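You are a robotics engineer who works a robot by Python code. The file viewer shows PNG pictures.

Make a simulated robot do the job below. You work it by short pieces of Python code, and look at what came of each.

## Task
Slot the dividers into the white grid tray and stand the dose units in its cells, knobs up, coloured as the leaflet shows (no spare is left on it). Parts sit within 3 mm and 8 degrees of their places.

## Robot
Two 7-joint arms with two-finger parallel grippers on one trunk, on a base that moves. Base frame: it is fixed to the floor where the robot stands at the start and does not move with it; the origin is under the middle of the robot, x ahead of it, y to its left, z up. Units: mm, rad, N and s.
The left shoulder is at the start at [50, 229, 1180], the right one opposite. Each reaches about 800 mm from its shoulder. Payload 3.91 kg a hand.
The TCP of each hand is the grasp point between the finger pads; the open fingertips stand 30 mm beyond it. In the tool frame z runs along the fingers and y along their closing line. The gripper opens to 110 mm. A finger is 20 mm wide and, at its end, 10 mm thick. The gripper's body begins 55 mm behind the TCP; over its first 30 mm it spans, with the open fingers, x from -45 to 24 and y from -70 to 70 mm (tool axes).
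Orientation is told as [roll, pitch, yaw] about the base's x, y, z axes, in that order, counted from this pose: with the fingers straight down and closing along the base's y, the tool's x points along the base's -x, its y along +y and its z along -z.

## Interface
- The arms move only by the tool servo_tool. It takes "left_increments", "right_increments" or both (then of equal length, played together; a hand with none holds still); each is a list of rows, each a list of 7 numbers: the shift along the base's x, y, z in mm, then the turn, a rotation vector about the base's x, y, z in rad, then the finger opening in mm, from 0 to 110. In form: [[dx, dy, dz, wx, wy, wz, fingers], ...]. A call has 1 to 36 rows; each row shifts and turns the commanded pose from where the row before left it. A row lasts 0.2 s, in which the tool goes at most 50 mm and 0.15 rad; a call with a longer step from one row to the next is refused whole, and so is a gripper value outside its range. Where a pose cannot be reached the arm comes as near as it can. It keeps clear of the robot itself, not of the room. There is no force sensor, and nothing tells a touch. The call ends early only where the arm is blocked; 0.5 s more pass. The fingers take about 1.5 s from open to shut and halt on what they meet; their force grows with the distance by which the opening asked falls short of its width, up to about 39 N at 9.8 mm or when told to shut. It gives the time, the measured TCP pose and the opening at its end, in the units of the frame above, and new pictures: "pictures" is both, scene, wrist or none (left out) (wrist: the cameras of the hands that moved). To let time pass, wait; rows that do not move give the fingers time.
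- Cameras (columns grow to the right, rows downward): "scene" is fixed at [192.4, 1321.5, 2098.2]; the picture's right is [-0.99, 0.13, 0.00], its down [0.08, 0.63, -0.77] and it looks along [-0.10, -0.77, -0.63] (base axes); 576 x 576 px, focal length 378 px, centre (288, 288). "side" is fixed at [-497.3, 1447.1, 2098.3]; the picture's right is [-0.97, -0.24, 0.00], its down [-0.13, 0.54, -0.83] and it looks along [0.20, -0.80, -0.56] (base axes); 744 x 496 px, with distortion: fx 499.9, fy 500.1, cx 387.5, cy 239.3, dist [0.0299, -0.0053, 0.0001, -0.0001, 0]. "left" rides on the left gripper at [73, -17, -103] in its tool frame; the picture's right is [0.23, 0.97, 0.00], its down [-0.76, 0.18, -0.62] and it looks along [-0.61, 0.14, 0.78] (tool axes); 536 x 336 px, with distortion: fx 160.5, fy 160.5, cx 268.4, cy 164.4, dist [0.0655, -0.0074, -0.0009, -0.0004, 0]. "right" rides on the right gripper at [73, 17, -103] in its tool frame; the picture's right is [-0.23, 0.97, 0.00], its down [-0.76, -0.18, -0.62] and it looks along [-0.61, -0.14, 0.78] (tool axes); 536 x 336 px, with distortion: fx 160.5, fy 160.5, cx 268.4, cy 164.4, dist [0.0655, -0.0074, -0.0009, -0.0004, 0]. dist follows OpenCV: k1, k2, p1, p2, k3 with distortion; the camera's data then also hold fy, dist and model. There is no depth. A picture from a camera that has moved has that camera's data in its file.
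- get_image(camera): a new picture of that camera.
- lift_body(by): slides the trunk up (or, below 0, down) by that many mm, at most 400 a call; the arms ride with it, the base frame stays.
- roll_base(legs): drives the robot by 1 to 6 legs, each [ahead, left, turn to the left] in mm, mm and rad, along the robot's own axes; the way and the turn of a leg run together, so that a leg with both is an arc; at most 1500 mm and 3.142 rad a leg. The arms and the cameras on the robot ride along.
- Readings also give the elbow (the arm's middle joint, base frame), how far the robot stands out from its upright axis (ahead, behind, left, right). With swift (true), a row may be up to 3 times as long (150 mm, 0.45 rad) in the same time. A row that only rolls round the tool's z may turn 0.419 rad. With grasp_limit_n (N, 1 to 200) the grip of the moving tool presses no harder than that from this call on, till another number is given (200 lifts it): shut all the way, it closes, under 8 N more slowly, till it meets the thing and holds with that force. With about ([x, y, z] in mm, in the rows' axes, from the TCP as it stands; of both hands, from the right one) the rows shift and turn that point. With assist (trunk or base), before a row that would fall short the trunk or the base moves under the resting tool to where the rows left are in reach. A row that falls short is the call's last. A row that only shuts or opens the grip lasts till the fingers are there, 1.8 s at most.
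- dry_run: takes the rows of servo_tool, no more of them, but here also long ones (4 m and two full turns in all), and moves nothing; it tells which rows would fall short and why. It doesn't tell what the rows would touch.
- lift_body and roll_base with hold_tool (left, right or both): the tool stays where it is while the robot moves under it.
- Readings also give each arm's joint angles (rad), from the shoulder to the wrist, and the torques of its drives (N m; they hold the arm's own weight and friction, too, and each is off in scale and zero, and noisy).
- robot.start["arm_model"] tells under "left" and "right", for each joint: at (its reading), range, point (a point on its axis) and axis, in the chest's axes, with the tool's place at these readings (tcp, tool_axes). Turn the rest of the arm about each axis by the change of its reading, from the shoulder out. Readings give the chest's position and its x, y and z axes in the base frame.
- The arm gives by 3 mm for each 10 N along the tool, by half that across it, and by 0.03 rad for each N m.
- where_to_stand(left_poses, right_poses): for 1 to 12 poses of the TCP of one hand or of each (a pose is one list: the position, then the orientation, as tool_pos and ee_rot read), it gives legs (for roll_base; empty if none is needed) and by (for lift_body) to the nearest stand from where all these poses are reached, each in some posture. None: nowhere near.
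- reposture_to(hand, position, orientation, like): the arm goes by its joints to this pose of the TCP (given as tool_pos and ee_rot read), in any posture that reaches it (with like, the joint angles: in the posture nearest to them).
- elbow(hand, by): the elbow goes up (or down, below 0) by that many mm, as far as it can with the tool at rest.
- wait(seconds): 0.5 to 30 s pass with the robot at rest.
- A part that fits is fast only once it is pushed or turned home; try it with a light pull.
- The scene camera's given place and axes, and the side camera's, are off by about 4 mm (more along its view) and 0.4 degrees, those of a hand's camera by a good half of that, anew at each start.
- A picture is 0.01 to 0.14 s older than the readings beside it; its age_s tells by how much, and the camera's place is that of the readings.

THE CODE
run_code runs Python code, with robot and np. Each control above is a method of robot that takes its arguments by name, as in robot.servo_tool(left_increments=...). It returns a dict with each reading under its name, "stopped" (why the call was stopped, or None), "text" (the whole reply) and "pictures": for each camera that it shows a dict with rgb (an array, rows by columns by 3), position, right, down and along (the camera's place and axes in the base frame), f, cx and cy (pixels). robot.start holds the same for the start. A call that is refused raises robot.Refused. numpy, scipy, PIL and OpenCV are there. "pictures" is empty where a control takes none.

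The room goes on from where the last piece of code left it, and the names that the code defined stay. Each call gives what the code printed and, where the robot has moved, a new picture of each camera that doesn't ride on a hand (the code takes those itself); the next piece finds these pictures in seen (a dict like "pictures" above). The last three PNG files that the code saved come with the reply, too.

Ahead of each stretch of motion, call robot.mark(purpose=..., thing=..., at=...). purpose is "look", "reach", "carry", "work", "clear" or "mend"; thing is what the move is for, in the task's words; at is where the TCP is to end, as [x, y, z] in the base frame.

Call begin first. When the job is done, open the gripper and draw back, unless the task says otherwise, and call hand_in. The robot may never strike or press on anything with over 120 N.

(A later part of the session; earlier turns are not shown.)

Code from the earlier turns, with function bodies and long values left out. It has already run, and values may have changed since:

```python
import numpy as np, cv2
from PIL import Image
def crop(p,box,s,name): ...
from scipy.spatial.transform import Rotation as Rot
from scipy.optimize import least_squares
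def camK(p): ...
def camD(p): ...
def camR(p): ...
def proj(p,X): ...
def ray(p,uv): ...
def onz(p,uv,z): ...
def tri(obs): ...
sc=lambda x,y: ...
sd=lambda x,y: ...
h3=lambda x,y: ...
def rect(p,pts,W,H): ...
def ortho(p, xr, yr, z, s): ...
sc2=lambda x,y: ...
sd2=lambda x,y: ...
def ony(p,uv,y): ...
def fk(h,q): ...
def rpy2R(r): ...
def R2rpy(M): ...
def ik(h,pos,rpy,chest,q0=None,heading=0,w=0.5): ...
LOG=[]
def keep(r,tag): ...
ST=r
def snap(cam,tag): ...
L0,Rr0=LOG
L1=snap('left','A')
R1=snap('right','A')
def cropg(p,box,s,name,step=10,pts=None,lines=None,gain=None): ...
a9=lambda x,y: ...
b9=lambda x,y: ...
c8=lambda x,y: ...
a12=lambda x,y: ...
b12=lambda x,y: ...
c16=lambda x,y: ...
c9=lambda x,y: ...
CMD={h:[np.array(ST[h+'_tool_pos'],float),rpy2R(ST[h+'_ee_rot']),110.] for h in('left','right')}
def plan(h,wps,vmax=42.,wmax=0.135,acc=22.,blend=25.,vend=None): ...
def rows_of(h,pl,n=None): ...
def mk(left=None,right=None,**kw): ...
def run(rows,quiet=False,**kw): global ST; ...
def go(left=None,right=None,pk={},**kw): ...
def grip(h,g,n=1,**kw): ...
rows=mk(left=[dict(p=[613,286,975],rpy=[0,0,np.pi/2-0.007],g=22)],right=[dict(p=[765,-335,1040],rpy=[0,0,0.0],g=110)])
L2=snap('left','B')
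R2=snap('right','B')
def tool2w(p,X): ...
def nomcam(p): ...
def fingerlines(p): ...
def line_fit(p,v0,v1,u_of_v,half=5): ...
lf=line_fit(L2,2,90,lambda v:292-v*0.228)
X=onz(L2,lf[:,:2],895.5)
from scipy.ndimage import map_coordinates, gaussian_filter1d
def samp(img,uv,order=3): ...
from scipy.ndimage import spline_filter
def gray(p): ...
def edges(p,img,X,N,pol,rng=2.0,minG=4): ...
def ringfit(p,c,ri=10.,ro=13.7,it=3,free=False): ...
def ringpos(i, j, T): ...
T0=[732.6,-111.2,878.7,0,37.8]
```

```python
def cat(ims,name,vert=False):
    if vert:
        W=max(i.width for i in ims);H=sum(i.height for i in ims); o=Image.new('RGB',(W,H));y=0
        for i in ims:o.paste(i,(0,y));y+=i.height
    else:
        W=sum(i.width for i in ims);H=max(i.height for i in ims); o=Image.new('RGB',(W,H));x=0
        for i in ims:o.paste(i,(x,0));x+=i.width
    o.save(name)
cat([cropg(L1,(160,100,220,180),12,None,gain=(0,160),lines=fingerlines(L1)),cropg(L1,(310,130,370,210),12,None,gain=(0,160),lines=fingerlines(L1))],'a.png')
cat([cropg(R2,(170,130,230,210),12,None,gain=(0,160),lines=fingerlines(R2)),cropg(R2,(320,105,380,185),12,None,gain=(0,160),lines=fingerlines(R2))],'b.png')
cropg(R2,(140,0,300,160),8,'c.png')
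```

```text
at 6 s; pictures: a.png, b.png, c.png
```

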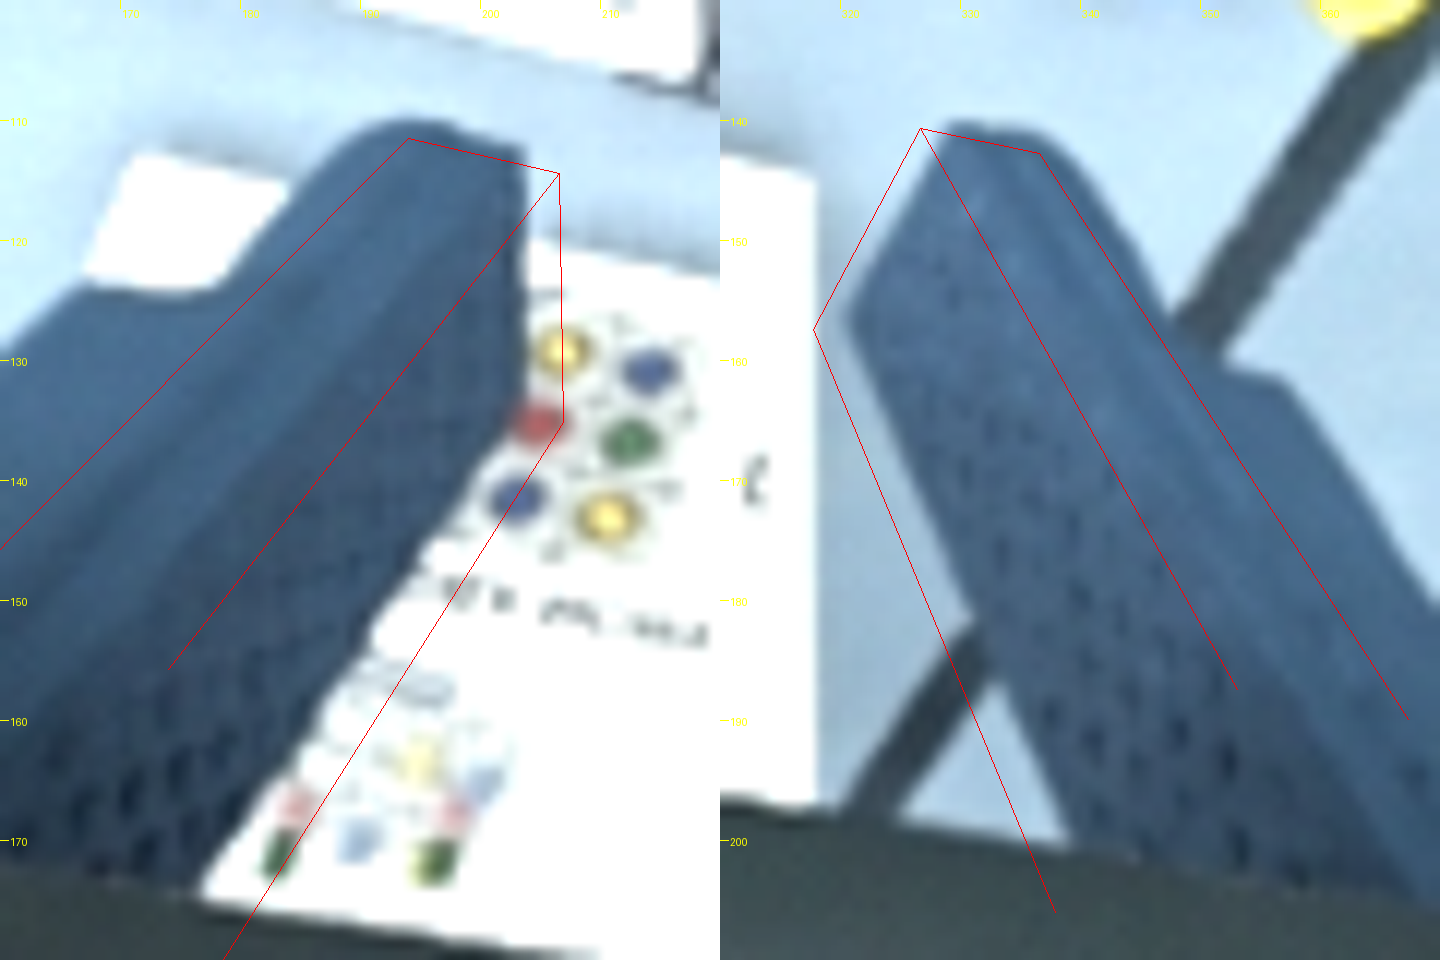

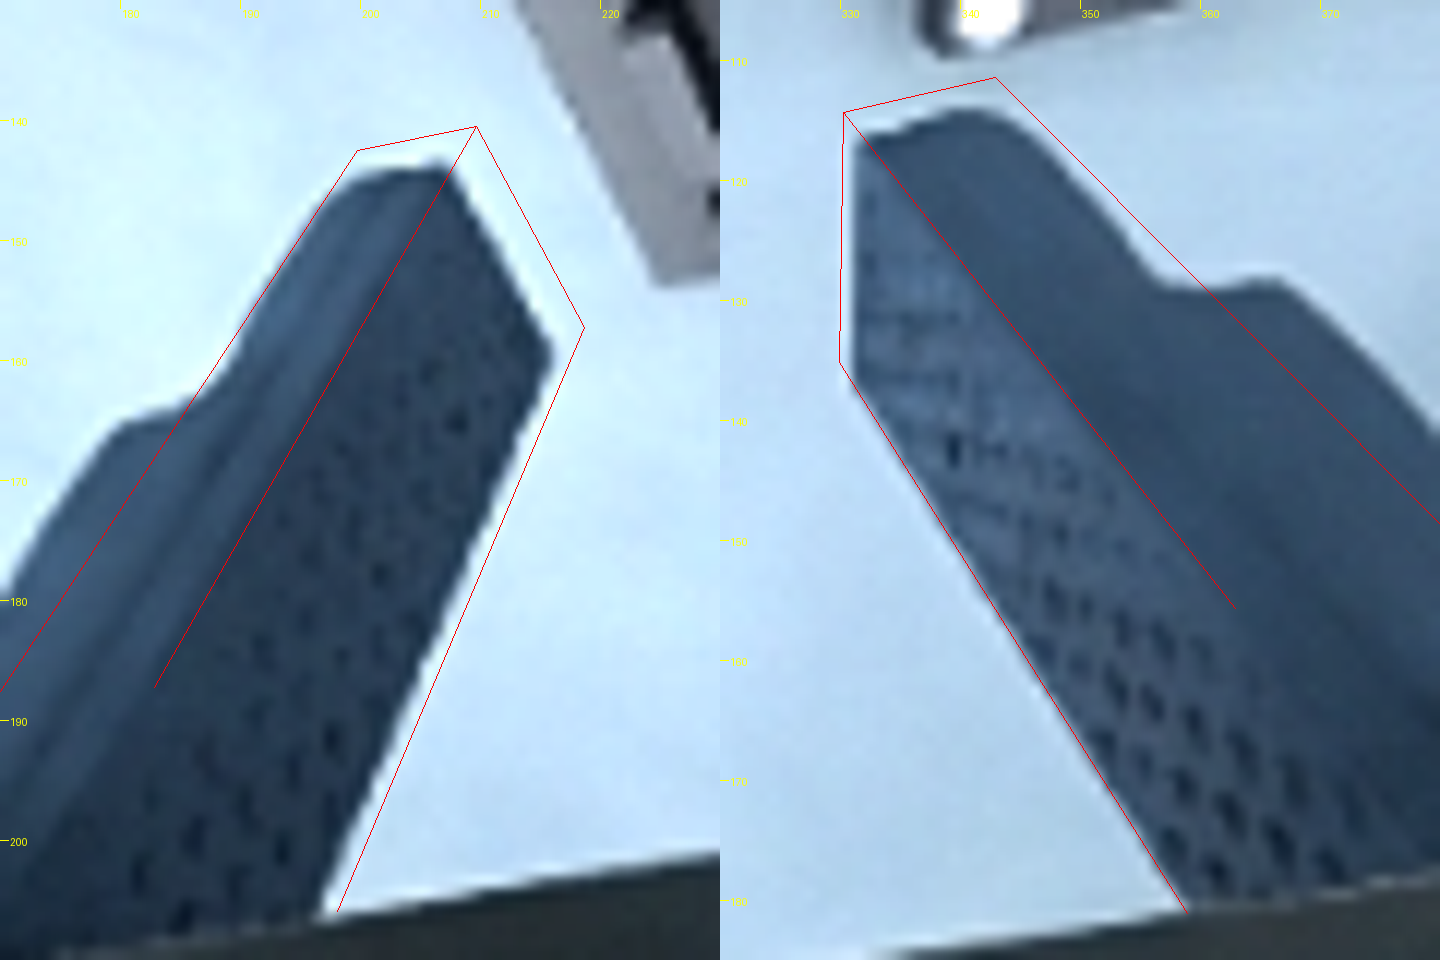

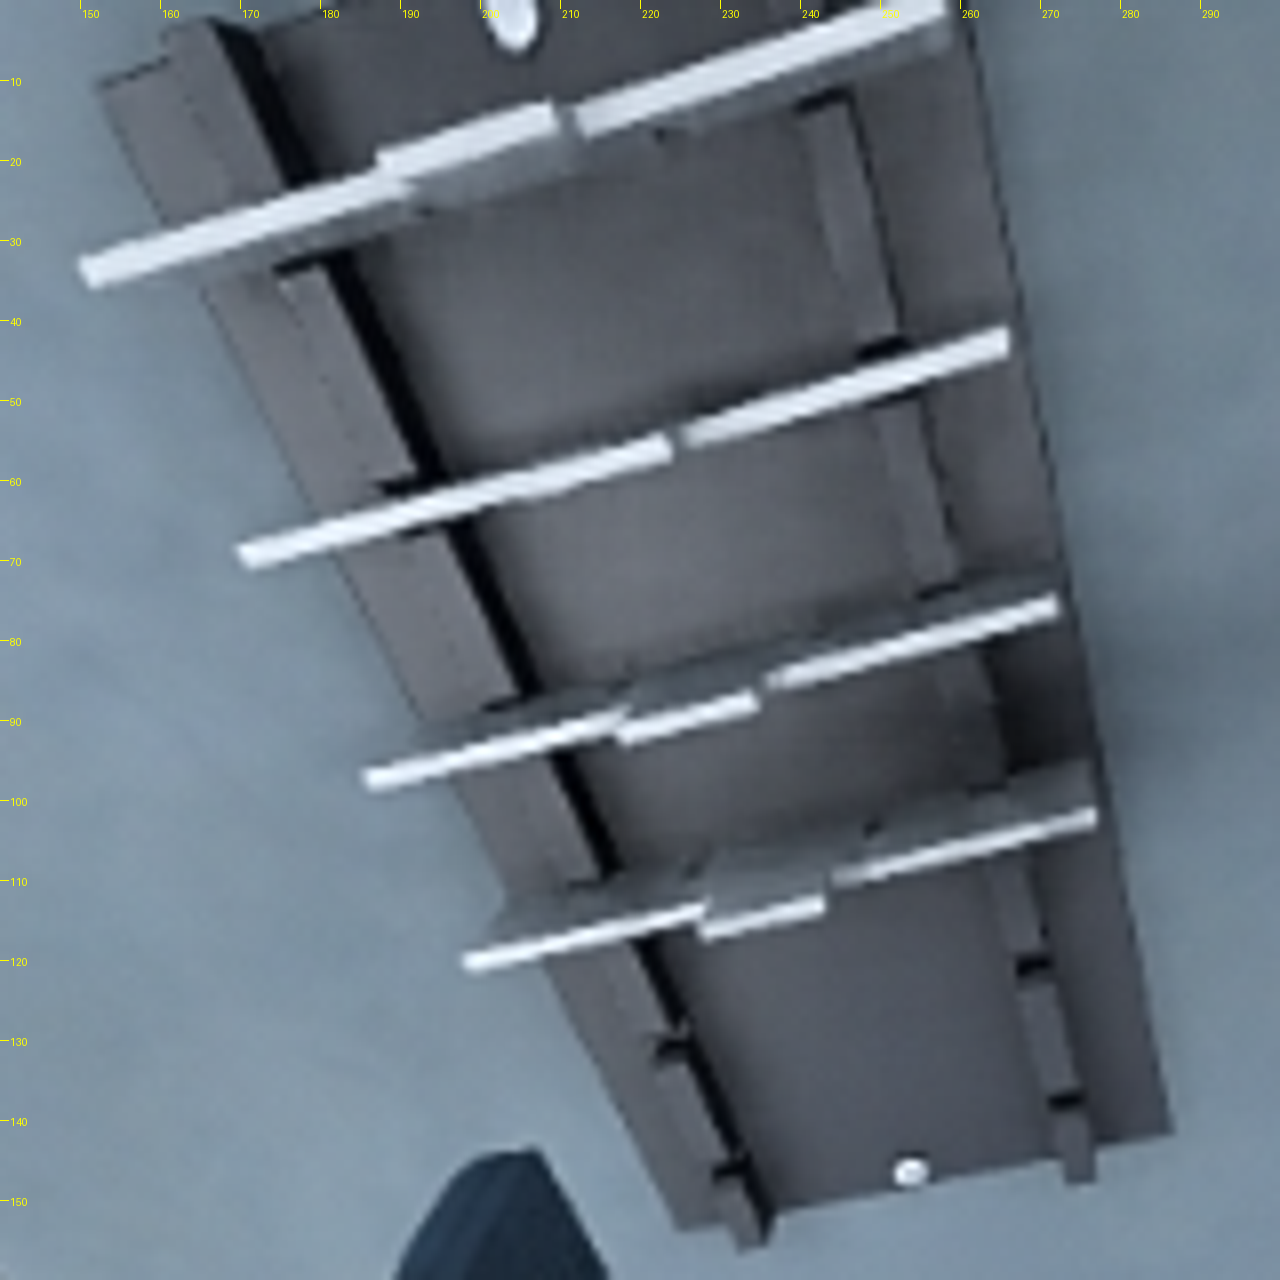

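```python
for n,p in enumerate(LOG): p['id']=n
def nomR(h):
    s=1 if h=='left' else -1
    M=np.array([[0.2273*s,0.9738,0],[-0.7623,0.178*s,-0.6222],[-0.606,0.1413*s,0.7828]]); u,_,vt=np.linalg.svd(M); return u@vt
def nomP(h): return np.array([73.2,-16.5 if h=='left' else 16.5,-103.1])
def toolpose(p):
    M1=rpy2R(p['rpy']); M2=camR(p).T@nomR(p['cam'])
    M=Rot.from_rotvec(0.5*Rot.from_matrix(M2@M1.T).as_rotvec()).as_matrix()@M1
    return 0.5*(p['tcp']+p['position']-M@nomP(p['cam'])),M
MOUNT={'left':np.zeros(6),'right':np.zeros(6)}
def mkcam(p,mount=None,d=None):
    h=p['cam']; m=MOUNT[h] if mount is None else mount
    if 'tp' not in p: p['tp']=toolpose(p)
    t,M=p['tp']
    if d is not None: t=t+d[:3]; M=Rot.from_rotvec(d[3:]*1e-3).as_matrix()@M
    C=nomR(h)@Rot.from_rotvec(m[3:]*1e-3).as_matrix().T@M.T
    q={k:p[k] for k in('f','fy','cx','cy','dist','rgb','cam','w')}; q.update(position=t+M@(nomP(h)+m[:3]),right=C[0],down=C[1],along=C[2],tcp=t,M=M,rpy=R2rpy(M),src=p)
    q['g']=gray(p); return q
def ringfit(p,c,ro=13.8,it=3,rng0=2.5,mask=None,nmin=26):
    c=np.array(c,float); th=np.linspace(0,2*np.pi,60,endpoint=False); D=np.c_[np.cos(th),np.sin(th),0*th]
    for i in range(it):
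        b,_,gb,ok=edges(p,gray(p),c+ro*D,D,-1,rng=rng0 if i==0 else 1.2)
        if mask is not None: ok&=mask(c+ro*D)
        if ok.sum()<nmin: return None
        B=onz(p,b,c[2])[:,:2]; w=np.sqrt(np.minimum(gb[ok],20)/20)
        r=least_squares(lambda x:np.r_[w*(np.linalg.norm(B[ok]-x[:2],axis=1)-x[2]),(x[2]-ro)*2],[c[0],c[1],ro],loss='soft_l1',f_scale=0.2); c[:2]=r.x[:2]
    return c,r.x[2],int(ok.sum()),float(np.sqrt(np.mean(r.fun**2)))
OBS=[] # (pic, key, uv, sigma)
for p,off in((R1,[2.5,0,0]),(L1,[-1.5,0,0]),(R2,[2.5,-1,0])):
    for i in range(3):
        for j in range(5):
            f=ringfit(p,ringpos(i,j,T0)+off,nmin=45)
            if f is not None and not(p is R2 and j==0): OBS.append((p,('ring',i,j),proj(p,f[0])[0],0.25)); 
    print(f)
def add(p,key,uv,s=0.4): OBS.append((p,key,np.array(uv,float),s))
r8=lambda x,y:(x/8+140,y/8); r7=lambda x,y:(x/7+330,y/7); l12=lambda x,y:(x/12,y/12+105); l8=lambda x,y:(x/8,y/8); l10=lambda x,y:(x/10+215,y/10+80)
add(R1,'scr_nl',a9(1222,45));add(L1,'scr_nl',b9(1296,308));add(R1,'scr_fr',a9(246,1067));add(R2,'scr_fr',r7(88,742))
add(R1,'in_nl',a9(1160,190));add(L1,'in_nl',b9(1200,381));add(R1,'in_nr',a9(184,498));add(L1,'in_nr',b9(152,42));add(R1,'in_fr',a9(296,1020));add(L1,'in_fr',b9(372,708));add(R2,'in_fr',r7(208,677));add(R1,'in_fl',a9(1078,833));add(L1,'in_fl',b9(1198,912))
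add(R1,'rs_far',c8(680,834));add(R2,'rs_far',r8(911,1172));add(L1,'rs_far',l8(347,647));add(L0,'rs_far',l12(930,881))
add(R1,'rs_near',c8(322,162));add(L0,'rs_near',l12(469,232))
for k,(a,b,c,d,e,f) in enumerate([((68,316),(546,194),(84,274),None,None,(718,432)),((169,461),(614,353),(239,557),(1008,340),(70,440),(808,559)),((256,586),(677,488),(364,780),(1057,604),(180,569),(885,675)),((334,697),(729,609),(464,963),(1096,816),(288,686),(950,773))]):
    add(R1,'sr%d'%k,c8(*a));add(R1,'sl%d'%k,c8(*b));add(R2,'sr%d'%k,r8(*c))
    if d: add(R2,'sl%d'%k,r8(*d))
    if e: add(L0,'sr%d'%k,l12(*e),0.7)
    add(L0,'sl%d'%k,l12(*f),0.7)
add(L1,'sl2',l8(197,170));add(L1,'sl3',l8(305,364))
add(R2,'st3r',r8(701,932));add(R2,'st3l',r8(824,903));add(R1,'st3r',c8(478,680));add(R1,'st3l',c8(553,663));add(R2,'st2l',r8(756,700));add(R1,'st2l',c8(490,546));add(R2,'st1l',r8(670,447));add(R1,'st1l',c8(412,412));add(R2,'st0l',r8(554,114));add(R1,'st0l',c8(326,257));add(L0,'st0l',l12(350,407),.7);add(L0,'st1l',l12(457,540),.7)
for n,a,b,c in [('top r',(168,202),(170,423),(178,253)),('top l',(1295,533),(1428,195),(1130,432)),('tab r',(710,366),(743,356),(610,373)),('tab l',(858,400),(900,327),(735,394)),('bot r',(122,203),(85,342),(192,158)),('s1',(424,280),(412,374),(392,288)),('s4',(1047,468),(1115,250),(935,398))]:
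    add(L1,n,a12(*a));add(Rr0,n,b12(*b),.5);add(L0,n,c16(*c),.5)
add(L2,'top l',l10(371,970));add(L2,'tab r',l10(535,287));add(L2,'tab l',l10(488,492));add(L2,'s4',l10(421,738));add(L2,'s1',h3(838,170),.7)
kn=[[(202,262),(377,303),(544,351),(708,390),(866,427),(1020,465),(1176,503),(1328,539)],[(170,475),(330,513),(486,549),(637,583),(783,616),(927,648),(1069,678),(1210,707)]]
for i in range(2):
    for k in range(8): add(L1,('knob',i,k),c9(*kn[i][k]),.4)
for (i,k),uv in {(1,5):(231,197),(0,5):(450,251),(1,6):(305,348),(0,6):(480,388),(1,7):(355,461),(0,7):(503,484)}.items(): add(L2,('knob',i,k),h3(*uv),.7)
for (i,k),uv in {(0,0):(1322,84),(0,1):(1422,52),(1,0):(1283,192),(1,1):(1372,167),(1,2):(1467,141),(1,3):(1565,114)}.items(): add(R1,('knob',i,k),h3(*uv),.7)
for p,sx,sy,uv in [(L1,1,-1,(203.8,112.3)),(L1,-1,-1,(203.9,133.6)),(L1,1,1,(329.4,140.1)),(L1,-1,1,(320.3,156.4)),(L2,1,-1,(256.8,124.1)),(L2,1,1,(283.5,130.3)),(L2,-1,1,(277.4,148.6)),(R2,1,-1,(207.0,143.3)),(R2,-1,-1,(216.2,159.6)),(R2,1,1,(331.2,116.4)),(R2,-1,1,(331.1,136.8))]: add(p,('fin',sx,sy),uv,.3)
PT={}; TR=np.array(T0,float); KN=np.array([710.5,68.5,931,46.5,40.6,0.]); FG=np.array([10,0.5,30.]); DP={}
def knobpos(i,k,K): return np.array([K[0]+i*K[3]-K[5]*1e-3*k*K[4],K[1]+k*K[4]+K[5]*1e-3*i*K[3],K[2]])
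def BA(verbose=True):
    global TR,KN,FG
    pics=sorted({o[0]['id'] for o in OBS}); keys=sorted({o[1] for o in OBS if isinstance(o[1],str)})
    for k in keys:
        if k not in PT: PT[k]=tri([(mkcam(o[0]),o[2]) for o in OBS if o[1]==k])[0]
    x0=np.r_[MOUNT['left'],MOUNT['right'],TR,KN,FG,np.concatenate([DP.get(i,np.zeros(6)) for i in pics]),np.concatenate([PT[k] for k in keys])]
    n0=26;n1=n0+6*len(pics); by={i:[o for o in OBS if o[0]['id']==i] for i in pics}; ki={k:n for n,k in enumerate(keys)}
    def f(x,det=False):
        res=[x[0:3]/2.3,x[3:6]/4.5,x[6:9]/2.3,x[9:12]/4.5,(x[23:26]-[10,0,30])/[.4,.7,.4]]; out=[]
        for n,i in enumerate(pics):
            p=LOG[i]; d=x[n0+6*n:n0+6*n+6]; q=mkcam(p,x[0:6] if p['cam']=='left' else x[6:12],d); res+=[d[:3]/.4,d[3:]/.7]; X=[]
            for o in by[i]:
                k=o[1]
                if isinstance(k,str): X.append(x[n1+3*ki[k]:n1+3*ki[k]+3])
                elif k[0]=='ring': X.append(ringpos(k[1],k[2],x[12:17]))
                elif k[0]=='knob': X.append(knobpos(k[1],k[2],x[17:23]))
                elif k[0]=='fin': X.append(q['tcp']+q['M']@[k[1]*x[23],k[2]*(p['w']/2+x[24]),x[25]])
            e=proj(q,X)-np.array([o[2] for o in by[i]]); res.append((e/np.array([o[3] for o in by[i]])[:,None]).ravel()); out.append(e)
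        return out if det else np.concatenate(res)
    r=least_squares(f,x0,loss='soft_l1',f_scale=1.5,x_scale='jac',max_nfev=30); x=r.x
    MOUNT['left']=x[:6];MOUNT['right']=x[6:12];TR=x[12:17];KN=x[17:23];FG=x[23:26]
    for n,i in enumerate(pics): DP[i]=x[n0+6*n:n0+6*n+6]
    for k in keys: PT[k]=x[n1+3*ki[k]:n1+3*ki[k]+3]
    sd_=np.sqrt(np.diag(np.linalg.inv(r.jac.T@r.jac)))
    print('mount',MOUNT,'sd',sd_[:12]);print('tray',TR,TR[3]*1000,'sd',sd_[12:17],'knobs',KN,'fing',FG)
    if verbose:
        for i,e in zip(pics,f(x,True)): print(i,LOG[i]['cam'],LOG[i]['tag'],DP[i],'rms',np.sqrt((e**2).mean()).round(2),[(o[1],ee.round(1)) for o,ee in zip(by[i],e) if np.abs(ee).max()>2.5*o[3]])
BA()
for k,v in PT.items(): print(k,v)
```

```text
(array([772.8, -35.9, 878.7]), np.float64(13.954158709212637), 60, 0.2600352313629866)
(array([769.32, -35.77, 878.7 ]), np.float64(13.85354230418807), 60, 0.4558106693493371)
(array([772.93, -36.62, 878.7 ]), np.float64(13.807941087953628), 60, 0.3119449965339225)
mount {'left': array([-2.96,  0.86,  2.91,  0.61, -2.34, -0.61]), 'right': array([-0.34,  0.44,  2.58, -3.37,  1.43,  2.24])} sd [0.39 0.24 0.63 1.24 1.66 1.02 0.45 0.28 0.66 1.33 2.2  1.16]
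tray [ 735.59 -110.14  876.44   -0.     37.84] -0.7255095044807822 sd [0.5  0.39 0.94 0.   0.07] knobs [712.72  69.16 932.9   46.    39.69  -0.29] fing [ 9.76  0.79 29.87]
0 left start [-0.05 -0.12 -0.15 -0.1   0.17  0.02] rms 0.18 []
1 right start [ 0.12 -0.07  0.1   0.08 -0.18 -0.14] rms 0.27 []
2 left A [ 0.27  0.13  0.2   0.03 -0.25 -0.  ] rms 0.16 []
3 right A [-0.14 -0.38  0.1  -0.12  0.16 -0.31] rms 0.22 []
4 left B [-0.14  0.06 -0.32  0.    0.03 -0.02] rms 0.38 []
5 right B [-0.04  0.36  0.05  0.15  0.04  0.25] rms 0.08 []
bot r [615.68 187.75 859.73]
in_fl [790.87 -15.77 893.58]
in_fr [ 791.83 -204.45  891.51]
in_nl [678.92 -15.83 891.65]
in_nr [ 678.89 -203.58  892.03]
rs_far [ 850.62 -384.18  867.32]
rs_near [ 649.67 -384.47  867.32]
s1 [616.07 230.27 890.39]
s4 [617.38 343.09 891.03]
scr_fr [ 806.82 -221.29  875.01]
scr_nl [662.83  -0.02 873.11]
sl0 [ 665.5  -320.75  901.37]
sl1 [ 699.46 -321.61  900.11]
sl2 [ 733.39 -321.6   899.8 ]
sl3 [ 767.41 -321.96  899.44]
sr0 [ 665.52 -446.01  900.25]
sr1 [ 699.26 -446.4   899.99]
sr2 [ 732.72 -445.49  901.28]
sr3 [ 766.86 -445.92  900.45]
st0l [ 665.63 -371.93  912.38]
st1l [ 699.62 -371.85  912.34]
st2l [ 733.79 -372.47  909.77]
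st3l [ 767.7  -372.7   910.02]
st3r [ 768.26 -396.83  908.6 ]
tab l [616.35 299.17 903.7 ]
tab r [616.65 274.66 903.87]
top l [617.17 387.12 892.43]
top r [615.95 186.25 892.09]
at 6 s; pictures: none, as the robot has not moved
```

```python
def cam(p): return mkcam(p,d=DP.get(p['id']))
def snap(c,tag):
    q=robot.get_image(camera=c); p=dict(q['pictures'][c]); p['cam']=c; p['tag']=tag
    p['tcp']=np.array(ST[c+'_tool_pos']); p['rpy']=np.array(ST[c+'_ee_rot']); p['w']=ST[c+'_grip_width']; p['id']=len(LOG); p['cmd']=(CMD[c][0].copy(),CMD[c][1].copy())
    LOG.append(p); return p
def rebase(h,t,M): CMD[h][0]=np.array(t,float).copy(); CMD[h][1]=M.copy()
q=cam(L2); print(q['tcp'],q['rpy']*1000); rebase('left',q['tcp'],q['M'])
q=cam(R2); print(q['tcp'],q['rpy']*1000); rebase('right',q['tcp'],q['M'])
robot.mark(purpose='reach',thing='near long divider',at=[616.5,286.8,910])
go(left=[dict(p=[616.5,286.8,945],rpy=[0,0,np.pi/2-0.006],g=18,b=10),dict(p=[616.5,286.8,910],g=16,v=20)])
L3=snap('left','C'); q=cam(L3); print(q['tcp'],q['rpy']*1000)
cropg(q,(200,0,340,200),6,'a.png',pts=proj(q,[PT[k] for k in('tab l','tab r','s1','s4','top r')]))
lf=line_fit(q,4,50,lambda v:np.interp(v,*proj(q,[[616.2,y,892] for y in np.linspace(190,260,20)])[:,::-1].T),half=7)
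X=onz(q,lf[:,:2],892); print(X[::8],lf[::8,2]); print(np.polyfit(X[:,1]-286.8,X[:,0],1)*[1000,1])
```

```text
[614.38 285.61 974.44] [  -3.02   -1.   1564.96]
[ 764.18 -334.63 1039.46] [ 0.06 -0.46 -0.7 ]
left t 7.3 n 4 tcp [615.4, 287.6, 910.7] [0.0, -0.001, 1.565] err [-1.1  0.8  0.7] [ 1.   -0.01  0.2 ] w 16.2 q [1.491, 1.606, -1.812, 2.32, -1.792, 1.337, -0.838] elb [387.6, 469.2, 1174.2] chest [328.3, -70.4, 1179.9]
[615.59 287.43 911.1 ] [  -0.     -2.74 1565.54]
[[616.11 203.74 892.  ]
 [616.2  206.64 892.  ]
 [616.27 209.68 892.  ]
 [616.31 212.87 892.  ]
 [616.3  216.23 892.  ]
 [616.37 219.79 892.  ]] [6.11 6.26 5.98 5.65 5.84 5.46]
[ 14.98 617.4 ]
at 7 s; pictures: scene, side, a.png
```

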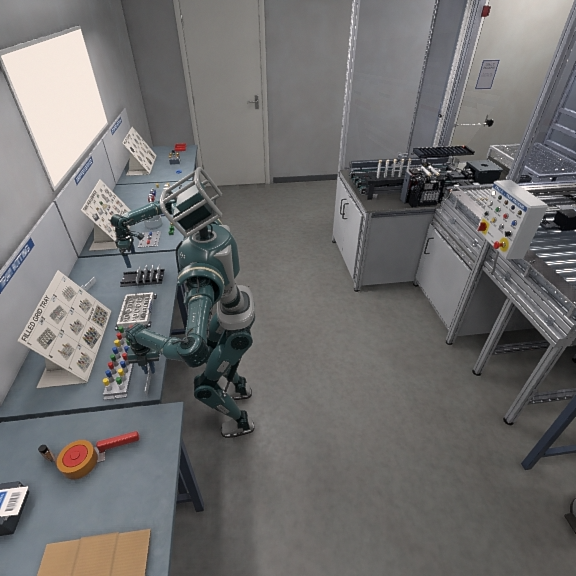

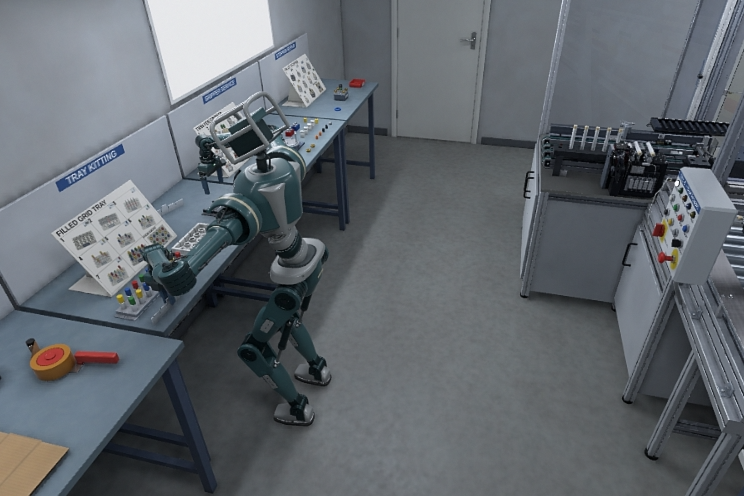

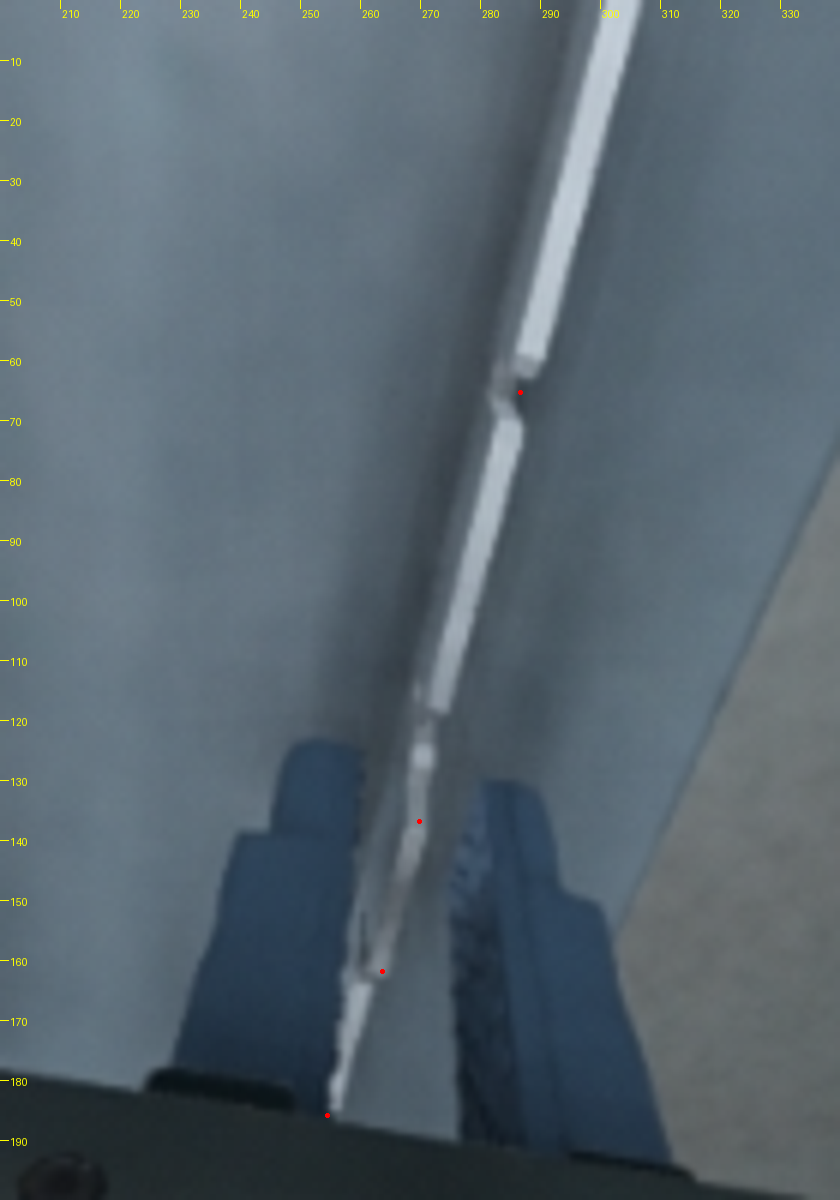

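```python
run({'left_increments':[[0.8,0,0,0,0,0,9],[0,0,0,0,0,0,0]]})
L4=snap('left','D')
rows=mk(left=[dict(p=CMD['left'][0]+[0,0,75],g=0,b=30),dict(p=[660,60,1000],b=80),dict(p=[716.7,-109.5,985],rpy=[0,0,np.pi/2],b=25),dict(p=[716.7,-109.5,952],v=20)])
d=robot.dry_run(**rows)['text'];print(d)
if 'every row' in d:
    robot.mark(purpose='carry',thing='near long divider',at=[716.7,-109.5,917])
    run(rows)
    L5=snap('left','E');R5=snap('right','E')
    cropg(L4,(200,0,340,200),6,'a.png'); cropg(L5,(100,0,436,200),4.5,'b.png',step=20); cropg(R5,(330,0,536,130),7,'c.png')
```

```text
left t 8.3 n 2 tcp [617.1, 287.7, 911.1] [0.0, -0.001, 1.565] err [-0.2  0.9  1.1] [ 1.   -0.01  0.2 ] w 2.1 q [1.491, 1.6, -1.81, 2.314, -1.791, 1.337, -0.836] elb [389.3, 467.8, 1174.3] chest [328.3, -70.4, 1179.9]
every row is in reach
left t 11.8 n 15 tcp [715.4, -109.6, 951.9] [0.001, 0.002, 1.566] err [-1.3 -0.1 -0.1] [-2.   1.  -4.8] w 2.1 q [1.585, 0.159, -1.71, 1.705, -1.573, 1.433, -0.031] elb [688.6, 188.1, 1183.4] chest [328.8, -70.4, 1181.3]
at 12 s; pictures: scene, side, a.png, b.png, c.png
```

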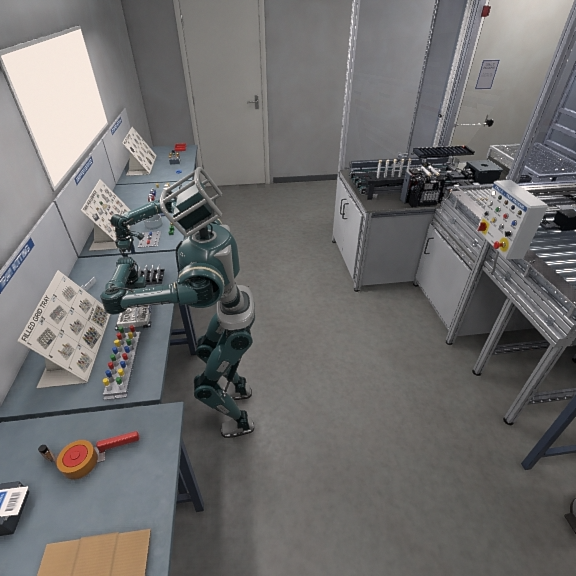

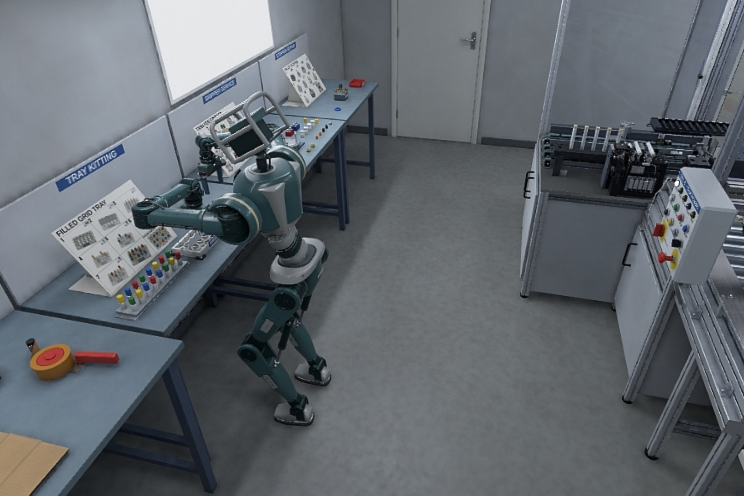

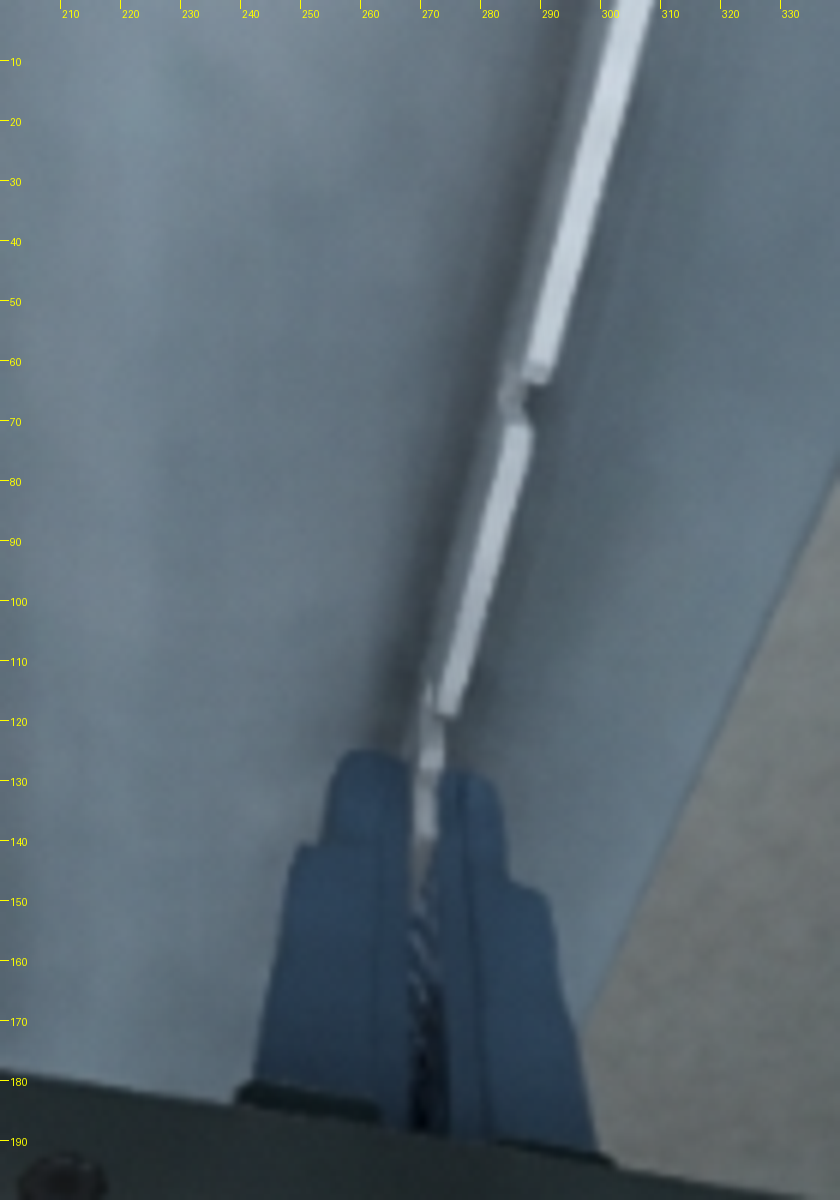

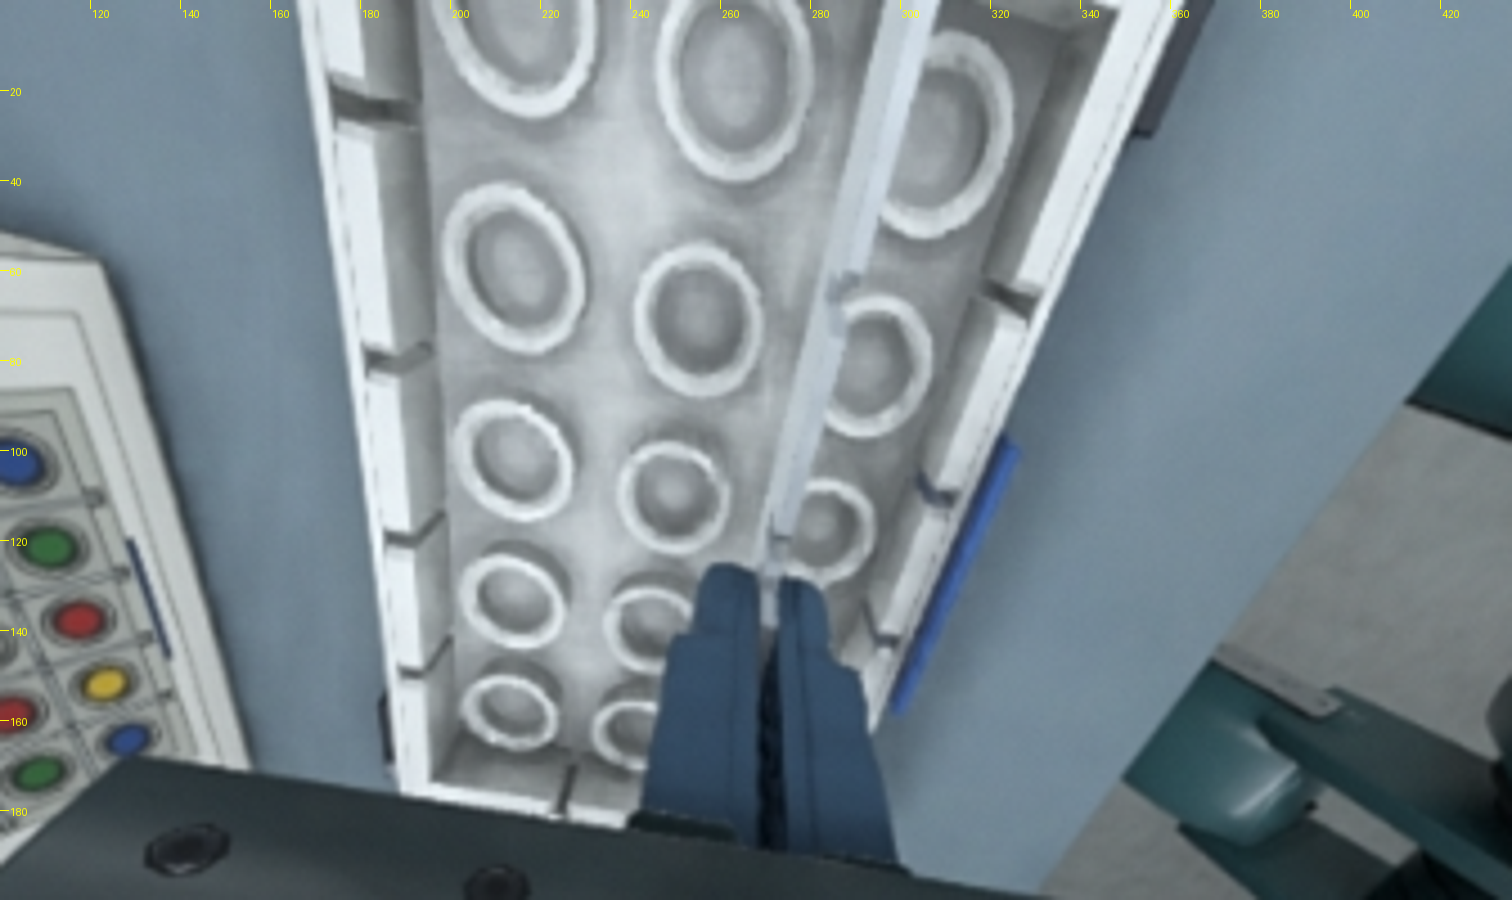

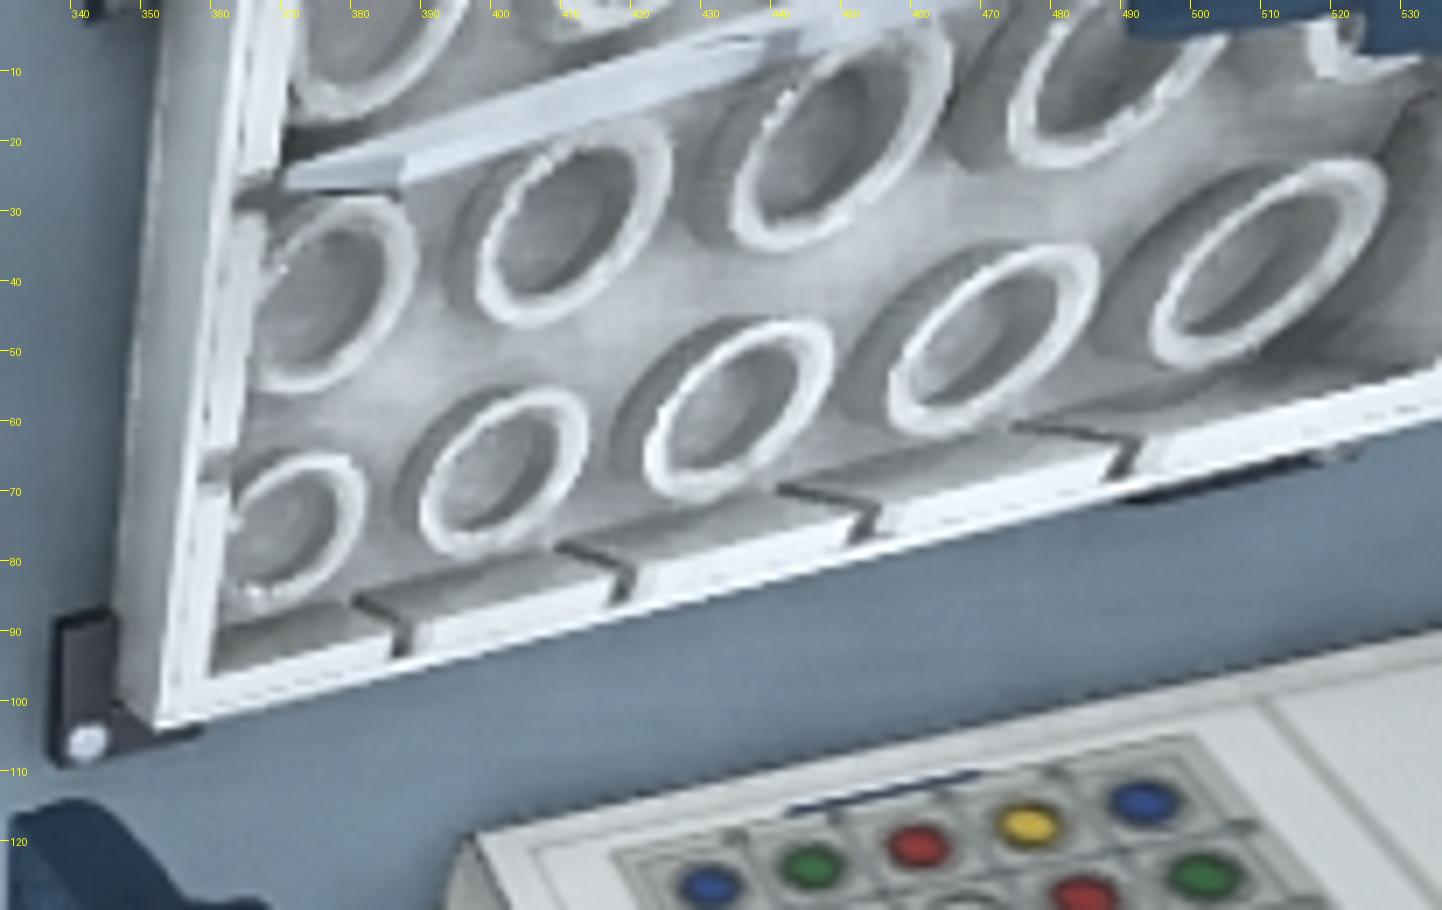

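```python
def addrings(p,cells,nmin=40,show=None,mask=None,s=0.25,rng0=2.5):
    q=cam(p); got=[]
    for i,j in cells:
        c=ringpos(i,j,TR); f=ringfit(q,c,nmin=nmin,mask=mask,rng0=rng0)
        if f is not None:
            got.append((p,('ring',i,j),proj(q,f[0])[0],s))
            if show: print(i,j,f[0]-c,round(f[1],2),f[2],round(f[3],2))
    return got
OBS+=addrings(L5,[(2,1),(2,2),(2,3),(2,4),(1,0),(1,1),(1,2)],show=1)
e45=lambda x,y:(x/4.5+100,y/4.5)
add(L5,'in_fl',e45(432,783),.6)
BA()
def ridge(q,A,B,n=30,half=7):
    """centre of a bright strip along 3D segment A-B by its two edges"""
    X=np.linspace(A,B,n); d=(X[-1]-X[0]); d/=np.linalg.norm(d); N=np.tile(np.cross(d,[0,0,1.]),(n,1))
    a,_,ga,oa=edges(q,q['g'],X-1.6*N,N,+1,rng=2.5); b,_,gb,ob=edges(q,q['g'],X+1.6*N,N,-1,rng=2.5)
    ok=oa&ob; Pa=onz(q,a,A[2]);Pb=onz(q,b,A[2]); return ((Pa+Pb)/2)[ok],np.linalg.norm(Pa-Pb,axis=1)[ok]
q4=cam(L4); print(q4['tcp'],q4['rpy']*1000)
C,w=ridge(q4,np.array([616.5,204,892.]),np.array([616.8,262,892.])); Ct=(C-q4['tcp'])@q4['M']; print(Ct[::3],w[::3]); print(np.polyfit(Ct[:,0],Ct[:,1],1)*[1000,1])
q5=cam(L5); print('L5 pose',q5['tcp'],q5['rpy']*1000)
qr=cam(R2)
print('end top',onz(qr,r7(403,170),q5['tcp'][2]-19.0),'end bottom',onz(qr,r7(283,181),q5['tcp'][2]-51))
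print('slot right near', onz(qr,r7(252,198),892),'far',onz(qr,r7(215,466),892))
for uv in [(150,),]: pass
Image.fromarray(ortho(q5,(660,810),(-205,-5),892,7)).save('a.png')
Image.fromarray(ortho(qr,(690,810),(-225,-20),892,7)).save('b.png')
Image.fromarray(ortho(cam(R1),(660,810),(-225,5),892,6)).save('c.png')
```

```text
2 1 [ 1.15 -0.59  0.  ] 13.72 60 0.17
2 2 [ 1.13 -0.8   0.  ] 13.71 56 0.17
2 3 [ 1.13 -1.06  0.  ] 13.8 60 0.23
2 4 [ 1.01 -1.33  0.  ] 13.86 60 0.31
1 1 [ 1.48 -0.66  0.  ] 13.61 60 0.22
1 2 [ 1.27 -0.84  0.  ] 13.7 60 0.23
mount {'left': array([-3.04,  0.81,  3.24,  0.25, -3.11, -1.07]), 'right': array([-0.35,  0.42,  3.12, -2.87, -0.34,  1.84])} sd [0.38 0.23 0.61 1.19 1.61 0.99 0.44 0.28 0.62 1.27 2.03 1.14]
tray [ 736.36 -110.25  875.47   -0.     37.88] -0.027892093668128178 sd [0.38 0.32 0.82 0.   0.07] knobs [713.28  69.25 932.02  46.11  39.77   0.2 ] fing [ 9.73  0.67 29.86]
0 left start [-0.1  -0.18 -0.19 -0.11  0.27 -0.11] rms 0.19 []
1 right start [ 0.05  0.    0.12  0.18 -0.13 -0.  ] rms 0.26 []
2 left A [ 0.34  0.16  0.2   0.05 -0.3   0.19] rms 0.17 []
3 right A [-0.14 -0.41  0.05 -0.11  0.18 -0.33] rms 0.23 []
4 left B [ 0.06  0.06 -0.44 -0.02 -0.01  0.  ] rms 0.38 []
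5 right B [ 0.23  0.16 -0.04  0.01 -0.07  0.18] rms 0.07 []
8 left E [-0.5   0.14  0.23  0.09  0.05 -0.03] rms 0.12 []
[617.45 287.49 911.27] [   0.19   -1.78 1564.97]
[[83.53  0.13 19.12]
 [77.53  0.2  19.13]
 [71.53  0.16 19.14]
 [65.53  0.06 19.15]
 [59.53  0.08 19.16]
 [49.53  0.22 19.18]
 [43.53  0.04 19.19]
 [37.53  0.21 19.2 ]
 [31.53  0.2  19.21]
 [25.53  0.04 19.22]] [2.94 2.98 3.03 2.96 3.13 2.93 2.99 3.05 2.9  2.89]
[0.57 0.1 ]
L5 pose [ 715.45 -109.    952.07] [   1.29    0.48 1566.28]
end top [[ 714.6  -208.16  933.07]] end bottom [[ 714.7  -208.45  901.07]]
slot right near [[ 716.45 -208.69  892.  ]] far [[ 753.68 -209.    892.  ]]
at 12 s; pictures: a.png, b.png, c.png
```

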